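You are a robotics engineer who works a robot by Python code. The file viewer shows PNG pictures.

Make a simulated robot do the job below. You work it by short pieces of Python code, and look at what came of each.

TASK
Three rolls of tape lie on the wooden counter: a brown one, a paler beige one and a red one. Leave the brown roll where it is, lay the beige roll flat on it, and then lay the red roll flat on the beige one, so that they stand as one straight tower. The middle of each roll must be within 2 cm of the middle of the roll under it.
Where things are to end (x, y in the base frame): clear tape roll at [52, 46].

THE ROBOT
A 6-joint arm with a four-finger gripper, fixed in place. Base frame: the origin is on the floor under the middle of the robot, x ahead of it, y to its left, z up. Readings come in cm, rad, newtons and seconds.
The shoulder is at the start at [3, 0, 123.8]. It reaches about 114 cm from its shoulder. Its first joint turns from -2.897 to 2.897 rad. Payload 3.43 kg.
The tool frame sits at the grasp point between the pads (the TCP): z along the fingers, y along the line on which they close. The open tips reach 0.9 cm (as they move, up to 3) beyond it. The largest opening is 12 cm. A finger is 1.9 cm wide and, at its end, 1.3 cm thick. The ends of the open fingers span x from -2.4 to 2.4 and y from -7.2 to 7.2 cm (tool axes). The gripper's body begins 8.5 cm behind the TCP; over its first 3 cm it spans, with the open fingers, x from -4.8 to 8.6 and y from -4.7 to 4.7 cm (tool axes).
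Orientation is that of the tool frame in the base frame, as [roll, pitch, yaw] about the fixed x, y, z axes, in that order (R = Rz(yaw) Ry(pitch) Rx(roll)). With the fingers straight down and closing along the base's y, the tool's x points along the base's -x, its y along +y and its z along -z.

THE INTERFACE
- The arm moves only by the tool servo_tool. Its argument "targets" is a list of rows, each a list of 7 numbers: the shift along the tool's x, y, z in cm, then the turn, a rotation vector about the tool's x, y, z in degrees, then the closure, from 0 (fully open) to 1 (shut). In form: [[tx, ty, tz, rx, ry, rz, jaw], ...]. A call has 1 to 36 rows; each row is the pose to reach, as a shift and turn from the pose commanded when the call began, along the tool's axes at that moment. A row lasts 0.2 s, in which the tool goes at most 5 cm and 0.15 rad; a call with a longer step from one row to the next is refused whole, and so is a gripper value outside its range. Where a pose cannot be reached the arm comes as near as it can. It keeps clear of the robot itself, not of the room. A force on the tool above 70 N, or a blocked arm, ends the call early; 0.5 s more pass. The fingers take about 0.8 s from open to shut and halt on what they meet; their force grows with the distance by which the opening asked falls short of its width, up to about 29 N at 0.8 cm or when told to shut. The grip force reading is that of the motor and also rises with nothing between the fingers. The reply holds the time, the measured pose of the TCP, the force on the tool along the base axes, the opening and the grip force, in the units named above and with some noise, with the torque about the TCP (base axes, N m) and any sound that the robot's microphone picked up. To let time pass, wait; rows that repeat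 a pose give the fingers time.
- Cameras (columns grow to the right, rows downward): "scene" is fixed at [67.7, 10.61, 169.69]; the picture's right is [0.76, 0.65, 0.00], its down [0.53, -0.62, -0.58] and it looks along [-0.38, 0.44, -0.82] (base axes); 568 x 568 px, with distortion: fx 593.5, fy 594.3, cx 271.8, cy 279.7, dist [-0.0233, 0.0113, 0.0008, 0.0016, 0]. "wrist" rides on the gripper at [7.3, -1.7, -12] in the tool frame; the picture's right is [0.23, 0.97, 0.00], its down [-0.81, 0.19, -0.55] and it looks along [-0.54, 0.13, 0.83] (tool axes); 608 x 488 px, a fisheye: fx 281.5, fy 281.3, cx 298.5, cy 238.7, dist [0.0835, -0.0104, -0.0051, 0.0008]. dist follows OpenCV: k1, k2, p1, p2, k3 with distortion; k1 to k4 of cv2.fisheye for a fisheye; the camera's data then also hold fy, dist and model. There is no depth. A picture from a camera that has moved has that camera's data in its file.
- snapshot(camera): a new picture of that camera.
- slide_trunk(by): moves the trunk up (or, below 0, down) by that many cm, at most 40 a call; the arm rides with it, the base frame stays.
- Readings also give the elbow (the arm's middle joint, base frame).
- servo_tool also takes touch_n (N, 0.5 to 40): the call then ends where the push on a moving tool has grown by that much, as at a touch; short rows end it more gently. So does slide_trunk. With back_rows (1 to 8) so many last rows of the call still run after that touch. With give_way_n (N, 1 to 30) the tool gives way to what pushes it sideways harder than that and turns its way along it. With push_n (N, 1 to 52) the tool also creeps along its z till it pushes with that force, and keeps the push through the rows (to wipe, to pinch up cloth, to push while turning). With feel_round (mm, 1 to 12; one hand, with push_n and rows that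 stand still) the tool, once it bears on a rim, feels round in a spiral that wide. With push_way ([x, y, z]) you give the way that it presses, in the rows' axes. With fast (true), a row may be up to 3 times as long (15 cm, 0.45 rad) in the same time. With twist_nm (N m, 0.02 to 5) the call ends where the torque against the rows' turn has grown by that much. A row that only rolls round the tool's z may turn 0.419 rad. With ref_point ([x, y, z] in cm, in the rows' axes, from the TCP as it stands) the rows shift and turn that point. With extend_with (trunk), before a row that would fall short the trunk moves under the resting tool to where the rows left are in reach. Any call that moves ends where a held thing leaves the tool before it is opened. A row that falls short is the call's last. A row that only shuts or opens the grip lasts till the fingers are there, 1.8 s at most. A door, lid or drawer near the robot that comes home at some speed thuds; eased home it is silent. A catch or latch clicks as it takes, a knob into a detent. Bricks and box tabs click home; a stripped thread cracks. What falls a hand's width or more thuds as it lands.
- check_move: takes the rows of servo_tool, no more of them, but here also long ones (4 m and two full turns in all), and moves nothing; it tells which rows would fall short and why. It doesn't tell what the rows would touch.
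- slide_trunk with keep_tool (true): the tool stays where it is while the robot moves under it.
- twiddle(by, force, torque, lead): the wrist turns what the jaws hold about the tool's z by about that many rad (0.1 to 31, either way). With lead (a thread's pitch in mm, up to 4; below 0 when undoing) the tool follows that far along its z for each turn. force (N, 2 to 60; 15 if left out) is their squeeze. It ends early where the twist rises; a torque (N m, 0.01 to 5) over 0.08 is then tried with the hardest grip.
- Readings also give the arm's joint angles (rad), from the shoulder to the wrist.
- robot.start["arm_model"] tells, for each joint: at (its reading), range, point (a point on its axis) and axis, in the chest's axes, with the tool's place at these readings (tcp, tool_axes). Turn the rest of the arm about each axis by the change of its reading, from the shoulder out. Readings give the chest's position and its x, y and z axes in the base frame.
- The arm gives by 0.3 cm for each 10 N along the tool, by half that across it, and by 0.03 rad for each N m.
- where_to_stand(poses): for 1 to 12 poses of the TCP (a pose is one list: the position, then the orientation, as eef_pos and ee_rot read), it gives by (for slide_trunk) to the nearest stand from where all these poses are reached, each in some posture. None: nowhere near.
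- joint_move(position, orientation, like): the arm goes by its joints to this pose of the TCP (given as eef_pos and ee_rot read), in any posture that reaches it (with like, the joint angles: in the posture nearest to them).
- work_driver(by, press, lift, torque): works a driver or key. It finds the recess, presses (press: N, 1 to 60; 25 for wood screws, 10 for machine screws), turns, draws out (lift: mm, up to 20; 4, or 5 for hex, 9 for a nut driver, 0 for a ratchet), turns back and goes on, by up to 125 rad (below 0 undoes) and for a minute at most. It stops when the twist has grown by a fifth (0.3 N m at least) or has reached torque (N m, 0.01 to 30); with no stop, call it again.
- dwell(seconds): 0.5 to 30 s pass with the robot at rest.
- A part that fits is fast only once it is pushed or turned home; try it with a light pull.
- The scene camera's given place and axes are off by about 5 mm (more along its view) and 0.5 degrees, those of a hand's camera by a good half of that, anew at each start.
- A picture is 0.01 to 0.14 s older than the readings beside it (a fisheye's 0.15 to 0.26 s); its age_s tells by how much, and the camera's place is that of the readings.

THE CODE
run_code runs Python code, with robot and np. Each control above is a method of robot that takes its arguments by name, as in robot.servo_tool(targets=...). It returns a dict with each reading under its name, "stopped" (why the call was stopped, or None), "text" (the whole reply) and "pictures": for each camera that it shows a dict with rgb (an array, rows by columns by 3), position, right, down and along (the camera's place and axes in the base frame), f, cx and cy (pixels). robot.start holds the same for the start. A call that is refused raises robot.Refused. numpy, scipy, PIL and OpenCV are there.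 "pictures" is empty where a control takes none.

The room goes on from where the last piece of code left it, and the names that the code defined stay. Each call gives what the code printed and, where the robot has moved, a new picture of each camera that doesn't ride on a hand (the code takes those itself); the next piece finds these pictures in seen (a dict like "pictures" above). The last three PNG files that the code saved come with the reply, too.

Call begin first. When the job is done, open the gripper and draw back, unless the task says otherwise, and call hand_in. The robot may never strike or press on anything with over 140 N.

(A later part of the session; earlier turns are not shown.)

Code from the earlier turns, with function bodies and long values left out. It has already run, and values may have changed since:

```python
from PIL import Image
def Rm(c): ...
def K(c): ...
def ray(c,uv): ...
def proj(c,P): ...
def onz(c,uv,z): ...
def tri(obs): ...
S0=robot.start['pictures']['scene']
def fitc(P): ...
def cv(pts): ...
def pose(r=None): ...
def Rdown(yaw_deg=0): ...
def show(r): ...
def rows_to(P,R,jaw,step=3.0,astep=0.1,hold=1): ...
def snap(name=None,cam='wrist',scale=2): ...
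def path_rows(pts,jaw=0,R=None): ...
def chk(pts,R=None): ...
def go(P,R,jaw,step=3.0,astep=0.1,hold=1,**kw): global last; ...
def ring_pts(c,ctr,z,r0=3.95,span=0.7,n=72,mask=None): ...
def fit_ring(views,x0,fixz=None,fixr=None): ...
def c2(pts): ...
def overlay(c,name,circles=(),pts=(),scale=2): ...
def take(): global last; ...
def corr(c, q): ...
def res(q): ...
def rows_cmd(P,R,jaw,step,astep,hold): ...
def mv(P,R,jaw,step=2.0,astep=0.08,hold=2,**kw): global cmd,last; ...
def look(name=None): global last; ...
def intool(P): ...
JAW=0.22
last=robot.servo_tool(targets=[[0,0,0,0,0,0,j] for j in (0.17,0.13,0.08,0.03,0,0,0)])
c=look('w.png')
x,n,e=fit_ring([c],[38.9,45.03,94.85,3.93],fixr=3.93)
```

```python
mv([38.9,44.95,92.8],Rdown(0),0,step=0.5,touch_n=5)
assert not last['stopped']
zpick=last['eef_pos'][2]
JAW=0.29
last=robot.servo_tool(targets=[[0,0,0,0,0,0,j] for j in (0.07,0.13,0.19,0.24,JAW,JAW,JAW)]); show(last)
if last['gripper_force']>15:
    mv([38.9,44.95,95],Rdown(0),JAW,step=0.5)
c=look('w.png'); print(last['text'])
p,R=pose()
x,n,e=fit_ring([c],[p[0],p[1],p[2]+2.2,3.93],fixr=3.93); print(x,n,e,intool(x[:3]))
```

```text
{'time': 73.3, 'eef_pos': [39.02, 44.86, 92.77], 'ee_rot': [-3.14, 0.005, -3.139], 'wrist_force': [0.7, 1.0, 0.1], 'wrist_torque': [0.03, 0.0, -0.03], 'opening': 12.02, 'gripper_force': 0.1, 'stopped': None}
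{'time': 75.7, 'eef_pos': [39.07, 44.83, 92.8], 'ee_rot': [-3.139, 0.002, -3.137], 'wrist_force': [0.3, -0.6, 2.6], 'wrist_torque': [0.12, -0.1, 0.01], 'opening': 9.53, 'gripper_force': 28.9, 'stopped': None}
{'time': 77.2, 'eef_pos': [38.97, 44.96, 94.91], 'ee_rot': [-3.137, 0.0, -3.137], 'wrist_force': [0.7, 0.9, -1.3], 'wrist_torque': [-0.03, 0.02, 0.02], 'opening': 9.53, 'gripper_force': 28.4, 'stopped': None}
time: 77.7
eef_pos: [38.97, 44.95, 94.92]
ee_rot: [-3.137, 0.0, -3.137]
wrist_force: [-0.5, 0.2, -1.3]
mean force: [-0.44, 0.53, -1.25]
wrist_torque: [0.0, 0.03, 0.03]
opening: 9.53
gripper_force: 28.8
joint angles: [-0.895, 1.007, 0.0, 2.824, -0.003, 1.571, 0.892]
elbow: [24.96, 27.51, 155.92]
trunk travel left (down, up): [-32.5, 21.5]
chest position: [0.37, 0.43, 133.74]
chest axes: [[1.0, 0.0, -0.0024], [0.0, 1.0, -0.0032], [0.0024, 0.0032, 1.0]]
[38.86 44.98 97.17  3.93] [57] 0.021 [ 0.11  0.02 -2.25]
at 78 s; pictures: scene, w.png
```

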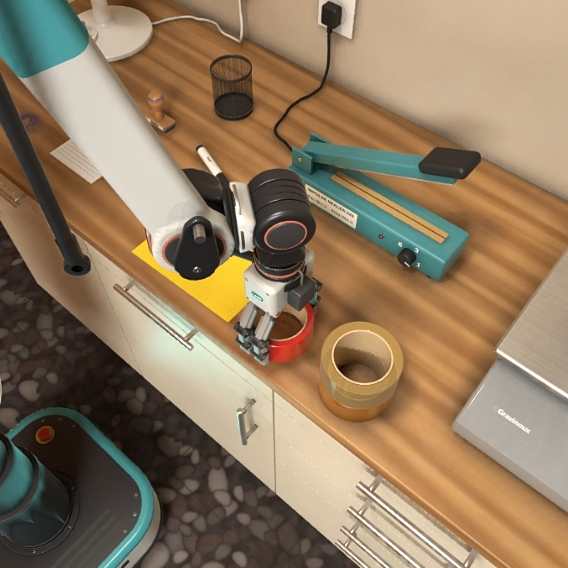

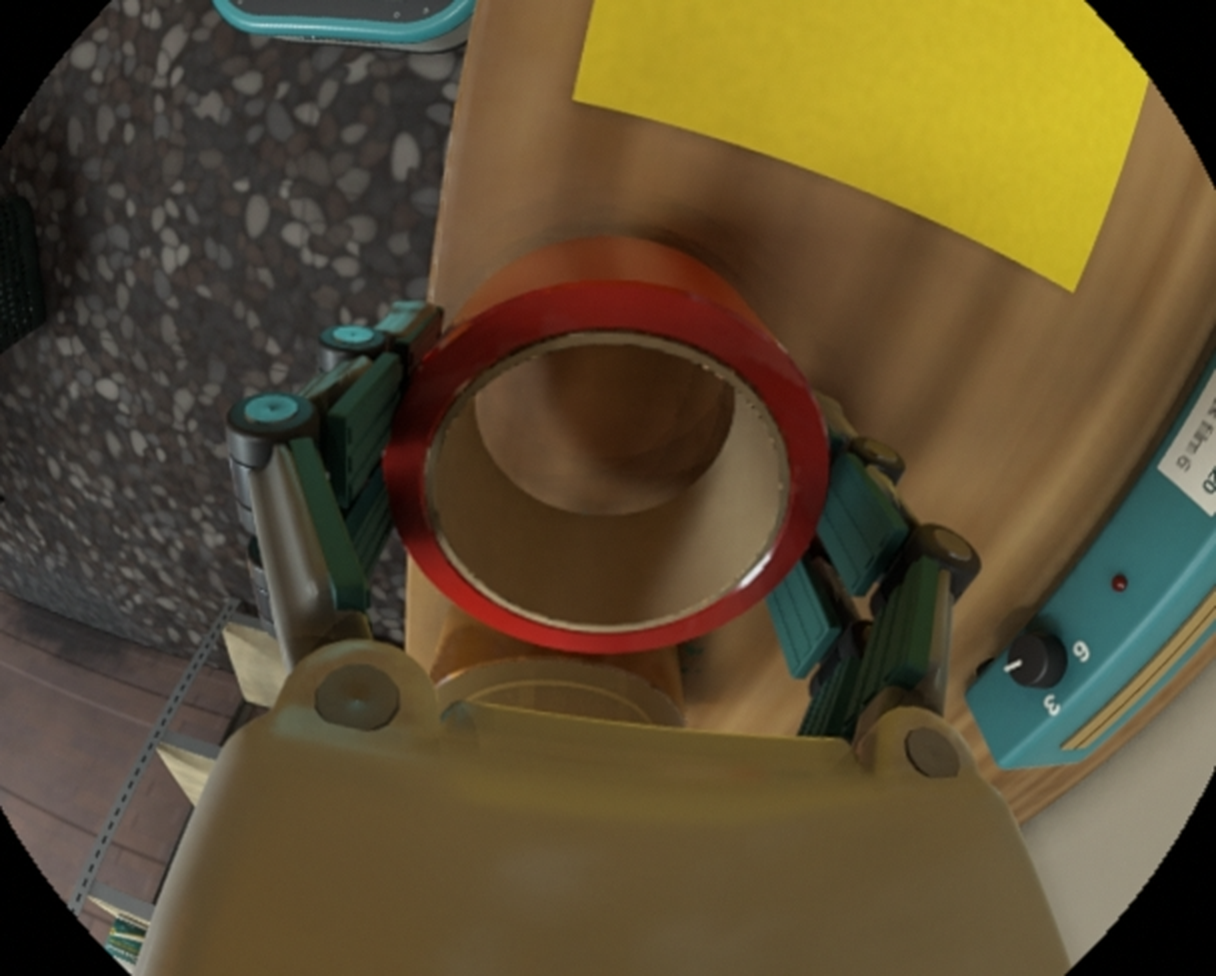

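```python
mv([38.9,44.95,106.5],Rdown(0),JAW,step=1.5,hold=0)
mv([52.35,46.05,106.5],Rdown(0),JAW,step=1.5)
mv([52.35,46.05,103.8],Rdown(0),JAW,step=0.8)
c=look('w.png'); print(last['text'])
p,R=pose()
x,n,e=fit_ring([c],[p[0],p[1],p[2]+2.25,3.93],fixr=3.93); print(x,n,e,intool(x[:3]))
overlay(c,'w.png',[(52.37,46.08,99.65,3.93),(52.37,46.08,99.65,5.4)])
```

```text
{'time': 79.8, 'eef_pos': [38.96, 44.89, 106.54], 'ee_rot': [-3.137, 0.0, -3.137], 'wrist_force': [-0.3, 0.5, -1.3], 'wrist_torque': [0.0, 0.02, 0.01], 'opening': 9.53, 'gripper_force': 28.3, 'stopped': None}
{'time': 82.2, 'eef_pos': [52.32, 46.08, 106.67], 'ee_rot': [-3.14, 0.004, -3.137], 'wrist_force': [-0.7, 0.1, -1.1], 'wrist_torque': [-0.01, -0.01, -0.03], 'opening': 9.53, 'gripper_force': 28.5, 'stopped': None}
{'time': 83.5, 'eef_pos': [52.37, 46.04, 103.93], 'ee_rot': [-3.14, 0.002, -3.137], 'wrist_force': [0.3, 0.1, -1.3], 'wrist_torque': [-0.02, -0.03, -0.01], 'opening': 9.53, 'gripper_force': 28.6, 'stopped': None}
time: 84.0
eef_pos: [52.38, 46.05, 103.93]
ee_rot: [-3.14, 0.002, -3.137]
wrist_force: [0.1, 0.2, -1.3]
mean force: [0.03, 0.08, -0.94]
wrist_torque: [0.0, -0.03, 0.0]
opening: 9.53
gripper_force: 29.0
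joint angles: [-0.752, 0.929, 0.0, 2.477, -0.002, 1.566, 0.749]
elbow: [27.42, 22.4, 158.54]
trunk travel left (down, up): [-32.5, 21.5]
chest position: [0.25, 0.41, 133.62]
chest axes: [[1.0, 0.0, -0.003], [0.0, 1.0, -0.0031], [0.003, 0.0031, 1.0]]
[ 52.3   46.34 106.06   3.93] [58] 0.016 [ 0.07  0.29 -2.13]
at 84 s; pictures: scene, w.png
```

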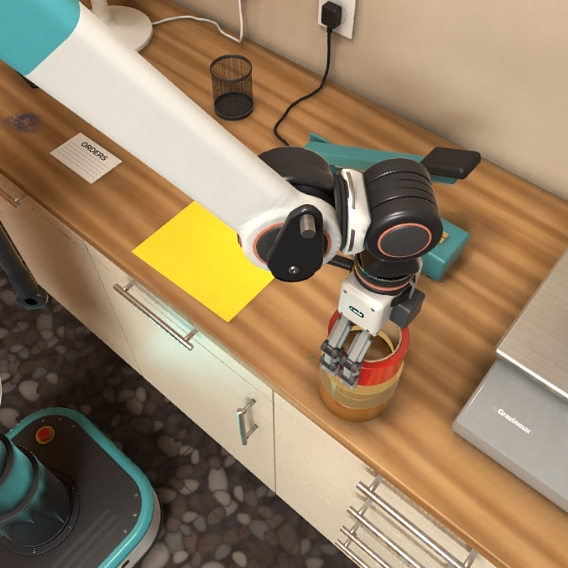

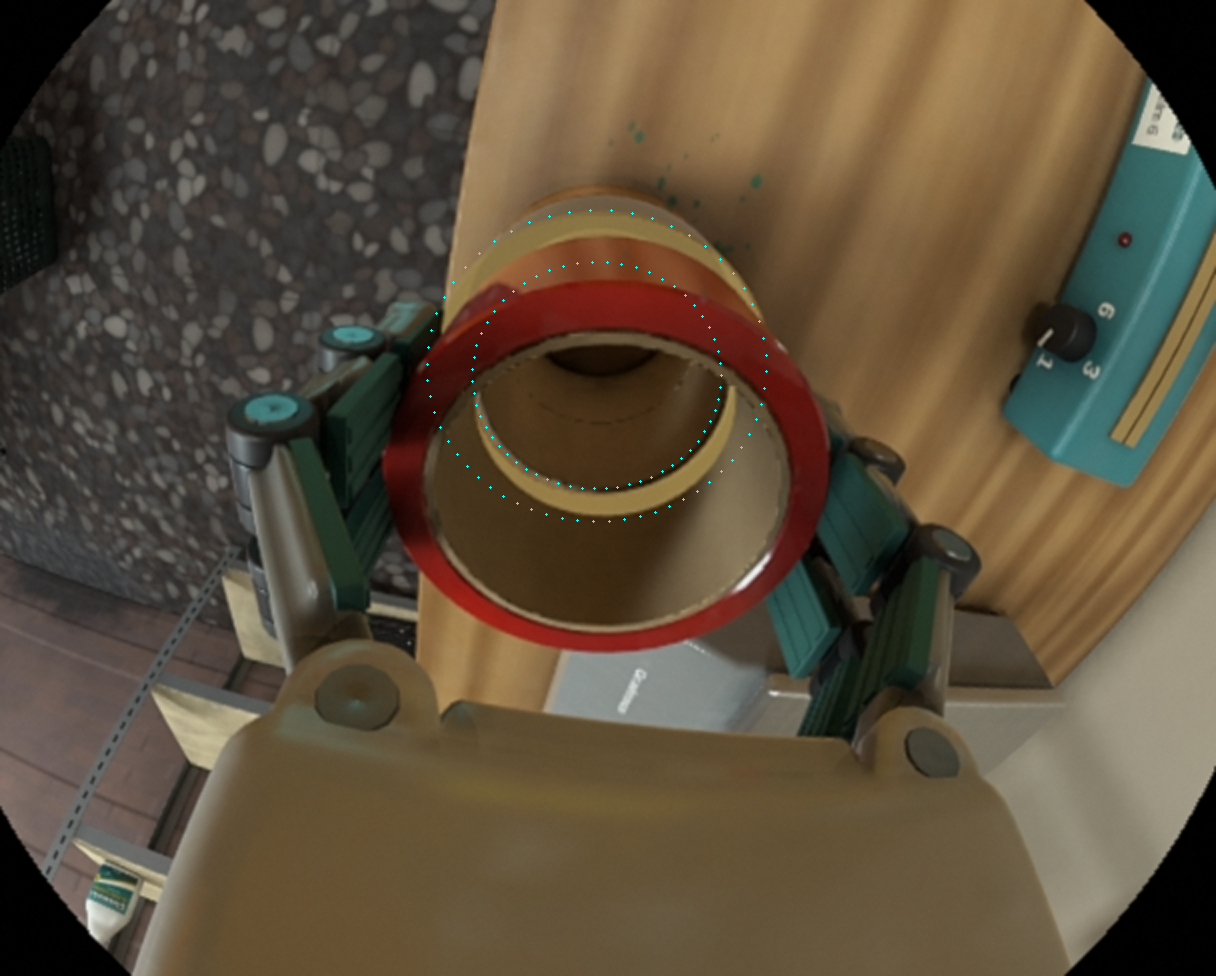

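```python
mv([52.42,45.98,101.7],Rdown(0),JAW,step=0.12,touch_n=3.5)
last=robot.dwell(seconds=0.5); print(last['text'])
```

```text
{'time': 87.3, 'eef_pos': [52.55, 46.01, 102.47], 'ee_rot': [-3.139, 0.002, -3.137], 'wrist_force': [0.1, -0.6, -1.1], 'wrist_torque': [-0.04, 0.01, -0.02], 'opening': 9.53, 'gripper_force': 28.9, 'stopped': "stopped in row 14: the force on the tool changed by as much as was asked; the commanded pose now lies on the row's line, as far along as the tool got"}
time: 87.8
eef_pos: [52.55, 46.01, 102.47]
ee_rot: [-3.14, 0.002, -3.137]
wrist_force: [-0.3, 0.0, -0.4]
mean force: [-0.4, -0.23, -0.73]
wrist_torque: [-0.04, -0.02, -0.01]
opening: 9.53
gripper_force: 28.5
joint angles: [-0.749, 0.956, 0.0, 2.498, -0.003, 1.567, 0.747]
elbow: [27.88, 23.03, 158.23]
trunk travel left (down, up): [-32.5, 21.5]
chest position: [0.25, 0.41, 133.62]
chest axes: [[1.0, 0.0, -0.003], [0.0, 1.0, -0.003], [0.003, 0.003, 1.0]]
at 88 s; pictures: scene
```

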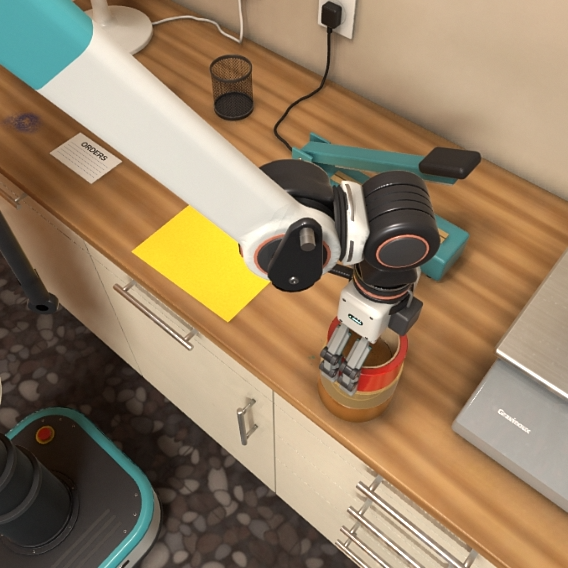

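```python
last=robot.servo_tool(targets=[[0,0,0.12,0,0,0,JAW]]*4); show(last)
c=look('w.png'); print(last['text'])
```

```text
{'time': 88.7, 'eef_pos': [52.52, 45.98, 102.46], 'ee_rot': [-3.139, 0.002, -3.137], 'wrist_force': [0.7, 0.4, 2.7], 'wrist_torque': [-0.09, 0.01, -0.01], 'opening': 9.53, 'gripper_force': 28.4, 'stopped': None}
time: 89.2
eef_pos: [52.52, 45.98, 102.46]
ee_rot: [-3.139, 0.002, -3.137]
wrist_force: [1.1, 0.9, 2.2]
mean force: [0.17, -0.04, 2.08]
wrist_torque: [-0.03, 0.06, -0.01]
opening: 9.53
gripper_force: 29.1
joint angles: [-0.75, 0.956, 0.0, 2.498, -0.003, 1.569, 0.747]
elbow: [27.88, 23.03, 158.23]
trunk travel left (down, up): [-32.5, 21.5]
chest position: [0.23, 0.39, 133.62]
chest axes: [[1.0, 0.0, -0.0029], [0.0, 1.0, -0.0029], [0.0029, 0.0029, 1.0]]
at 89 s; pictures: scene, w.png
```

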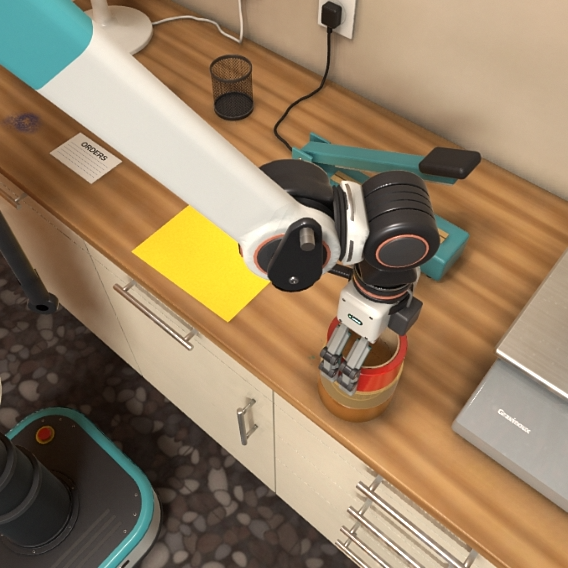

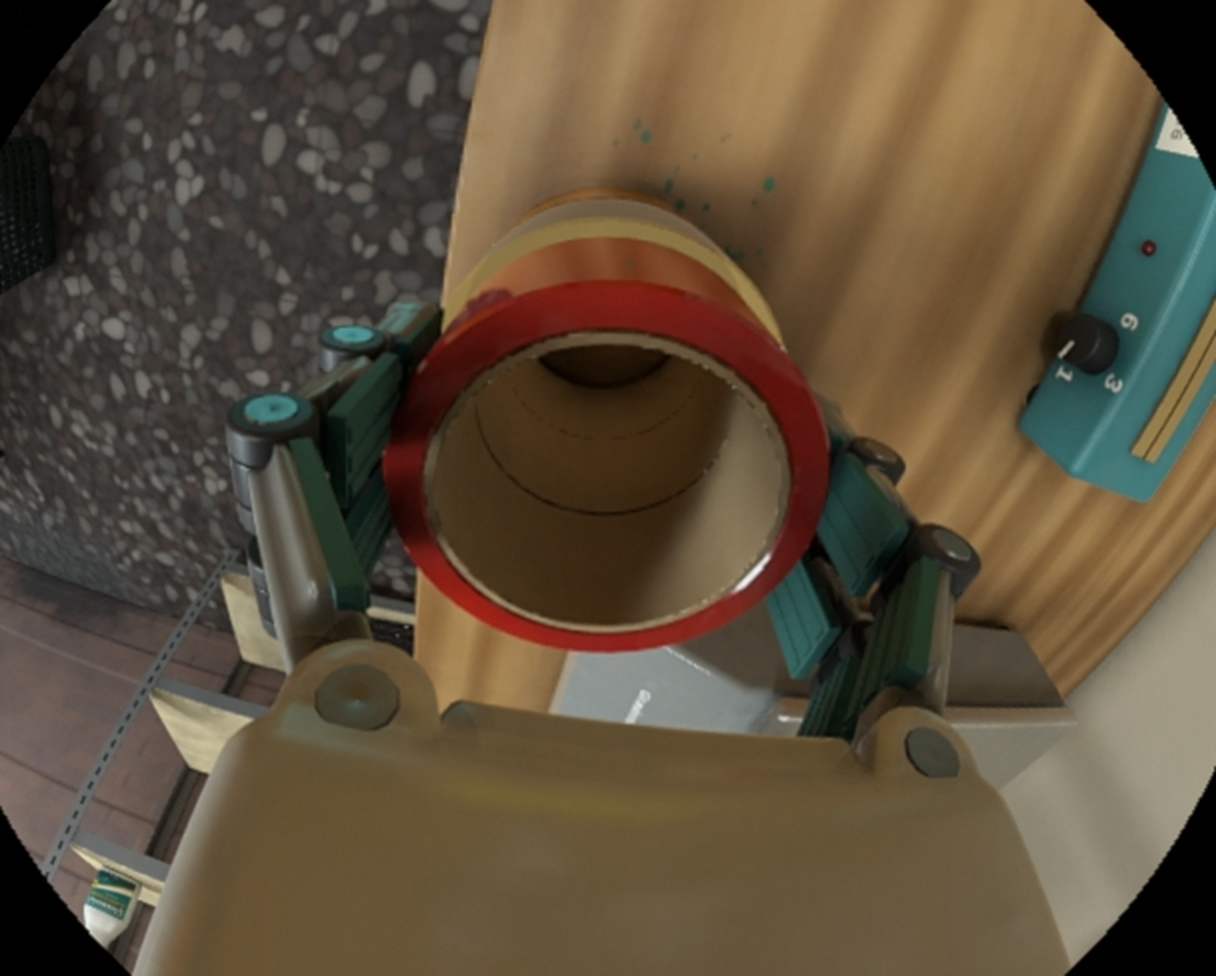

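```python
last=robot.servo_tool(targets=[[0,0,0,0,0,0,j] for j in (0.24,0.2,0.15,0.08,0,0,0)]); show(last)
assert last['opening']>11.7
cmd=[np.array([52.42,45.98,102.35]),Rdown(0)]
mv([52.42,45.98,108],Rdown(0),0,step=0.7,hold=0,touch_n=5)
assert not last['stopped']
mv([52.42,45.98,114],Rdown(0),0)
c=look()
print('red top',fit_ring([c],[52.4,46.1,104.5,3.93],fixr=3.93))
mv([38,30,116],Rdown(0),0)
last=robot.dwell(seconds=2)
c=look('w.png')
S1=snap(cam='scene')
Image.fromarray(np.hstack([S0['rgb'][270:450,280:460],S1['rgb'][270:450,280:460]])).resize((1440,720),Image.LANCZOS).save('a.png')
```

```text
{'time': 91.6, 'eef_pos': [52.4, 45.96, 102.3], 'ee_rot': [-3.14, 0.006, -3.139], 'wrist_force': [0.1, 0.3, -0.4], 'wrist_torque': [0.0, 0.02, 0.0], 'opening': 11.99, 'gripper_force': 0.1, 'stopped': None}
{'time': 94.3, 'eef_pos': [52.44, 46.04, 107.85], 'ee_rot': [-3.14, 0.004, -3.139], 'wrist_force': [-0.3, -0.1, 0.7], 'wrist_torque': [0.01, 0.03, -0.01], 'opening': 11.99, 'gripper_force': 0.0, 'stopped': None}
{'time': 95.5, 'eef_pos': [52.38, 46.15, 113.96], 'ee_rot': [-3.14, 0.004, -3.139], 'wrist_force': [0.1, -0.4, 0.4], 'wrist_torque': [0.02, 0.01, -0.01], 'opening': 11.99, 'gripper_force': 0.0, 'stopped': None}
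red top (array([ 52.38,  45.93, 104.46,   3.93]), [71], np.float64(0.007))
Traceback (most recent call last):
  File "code26", line 10, in <module>
    mv([38,30,116],Rdown(0),0)
    ~~^^^^^^^^^^^^^^^^^^^^^^^^
  File "code15", line 14, in mv
    if not t.startswith('every row'): raise RuntimeError(t)
                                      ^^^^^^^^^^^^^^^^^^^^^
RuntimeError: would fall short: row 9, 10, 11, 12, 13 (row 9: the arm would meet the robot's body; short by 1.7 cm and 0.0 rad; the last pose is in reach with the trunk moved by -5.0 cm; with extend_with the robot looks for a place from which the rows are in reach)
at 96 s; pictures: scene
```

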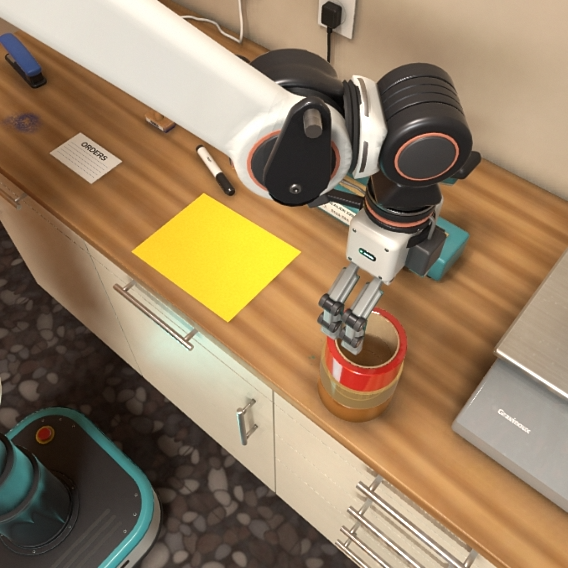

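```python
mv([35,47,115],Rdown(0),0)
last=robot.dwell(seconds=2)
c=look()
overlay(c,'w.png',[(52.37,46.03,90.1,5.37),(52.37,46.03,94.9,5.37),(52.37,46.03,99.7,5.4),(52.37,46.03,104.5,5.0)])
print('red top',fit_ring([c],[52.4,46.0,104.5,3.93],fixr=3.93))
S1=snap(cam='scene')
Image.fromarray(np.hstack([S0['rgb'][270:450,280:460],S1['rgb'][270:450,280:460]])).resize((1440,720),Image.LANCZOS).save('a.png')
```

```text
{'time': 98.4, 'eef_pos': [35.18, 46.97, 114.86], 'ee_rot': [-3.14, 0.006, -3.139], 'wrist_force': [0.2, -0.4, 0.4], 'wrist_torque': [0.04, -0.01, 0.0], 'opening': 11.99, 'gripper_force': 0.0, 'stopped': None}
red top (array([ 52.53,  46.16, 104.5 ,   3.93]), [72], np.float64(0.01))
at 101 s; pictures: scene, w.png, a.png
```

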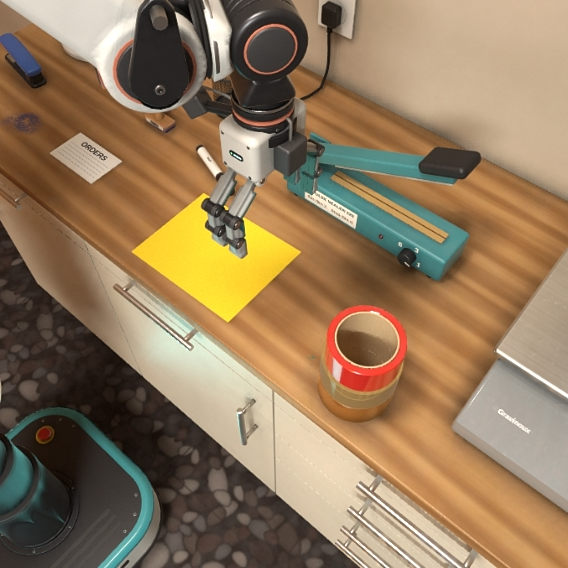

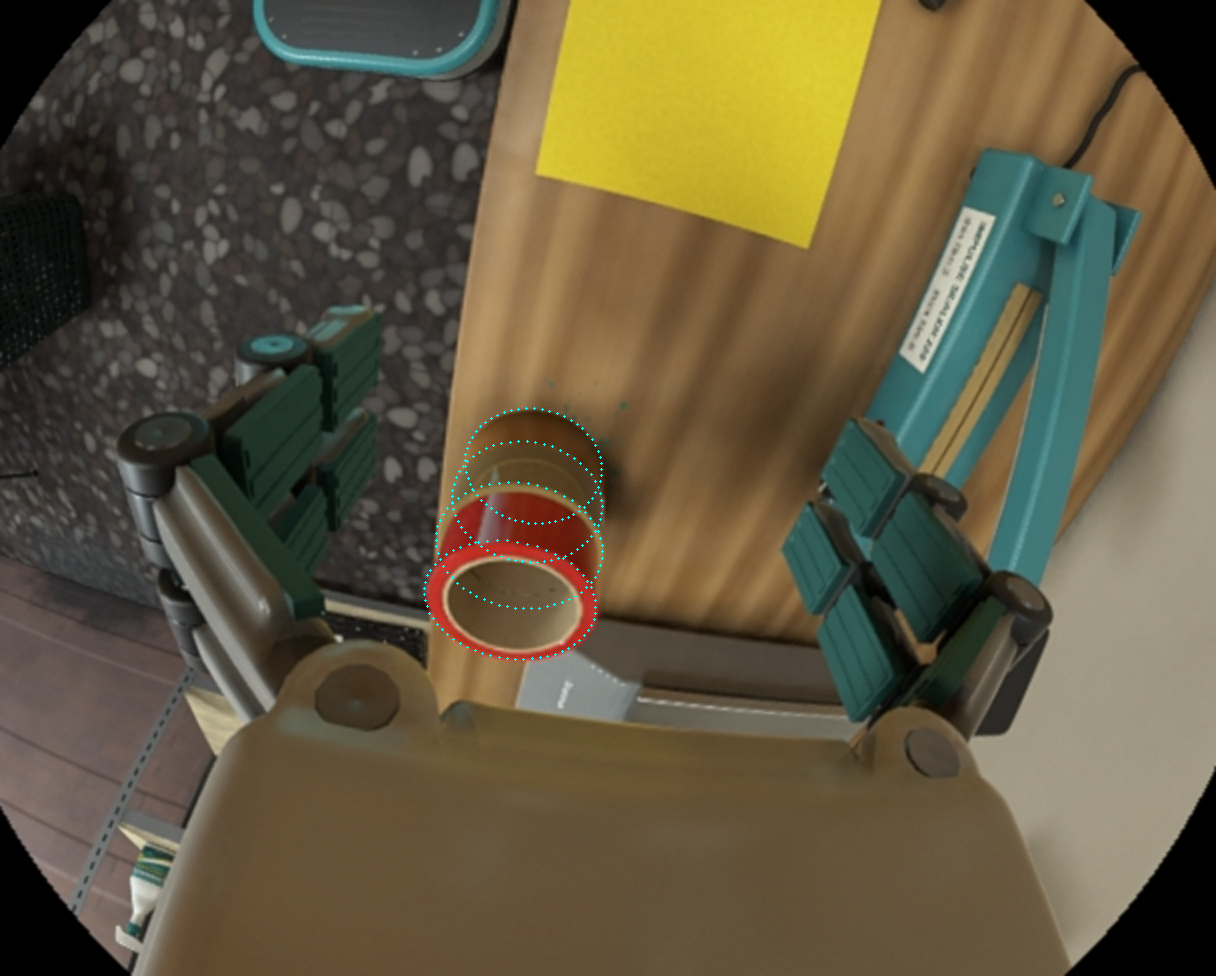

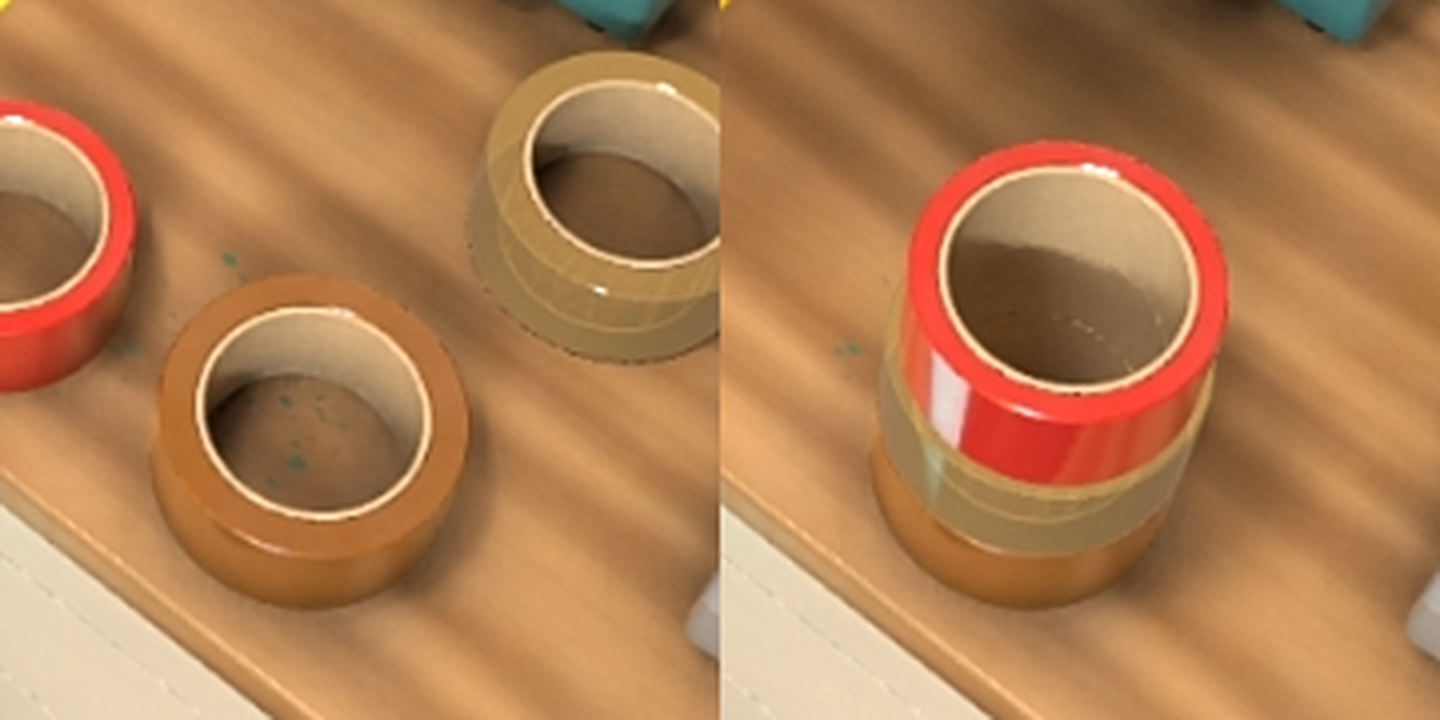

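Request:
hand_in()

```text
Handed in.
```

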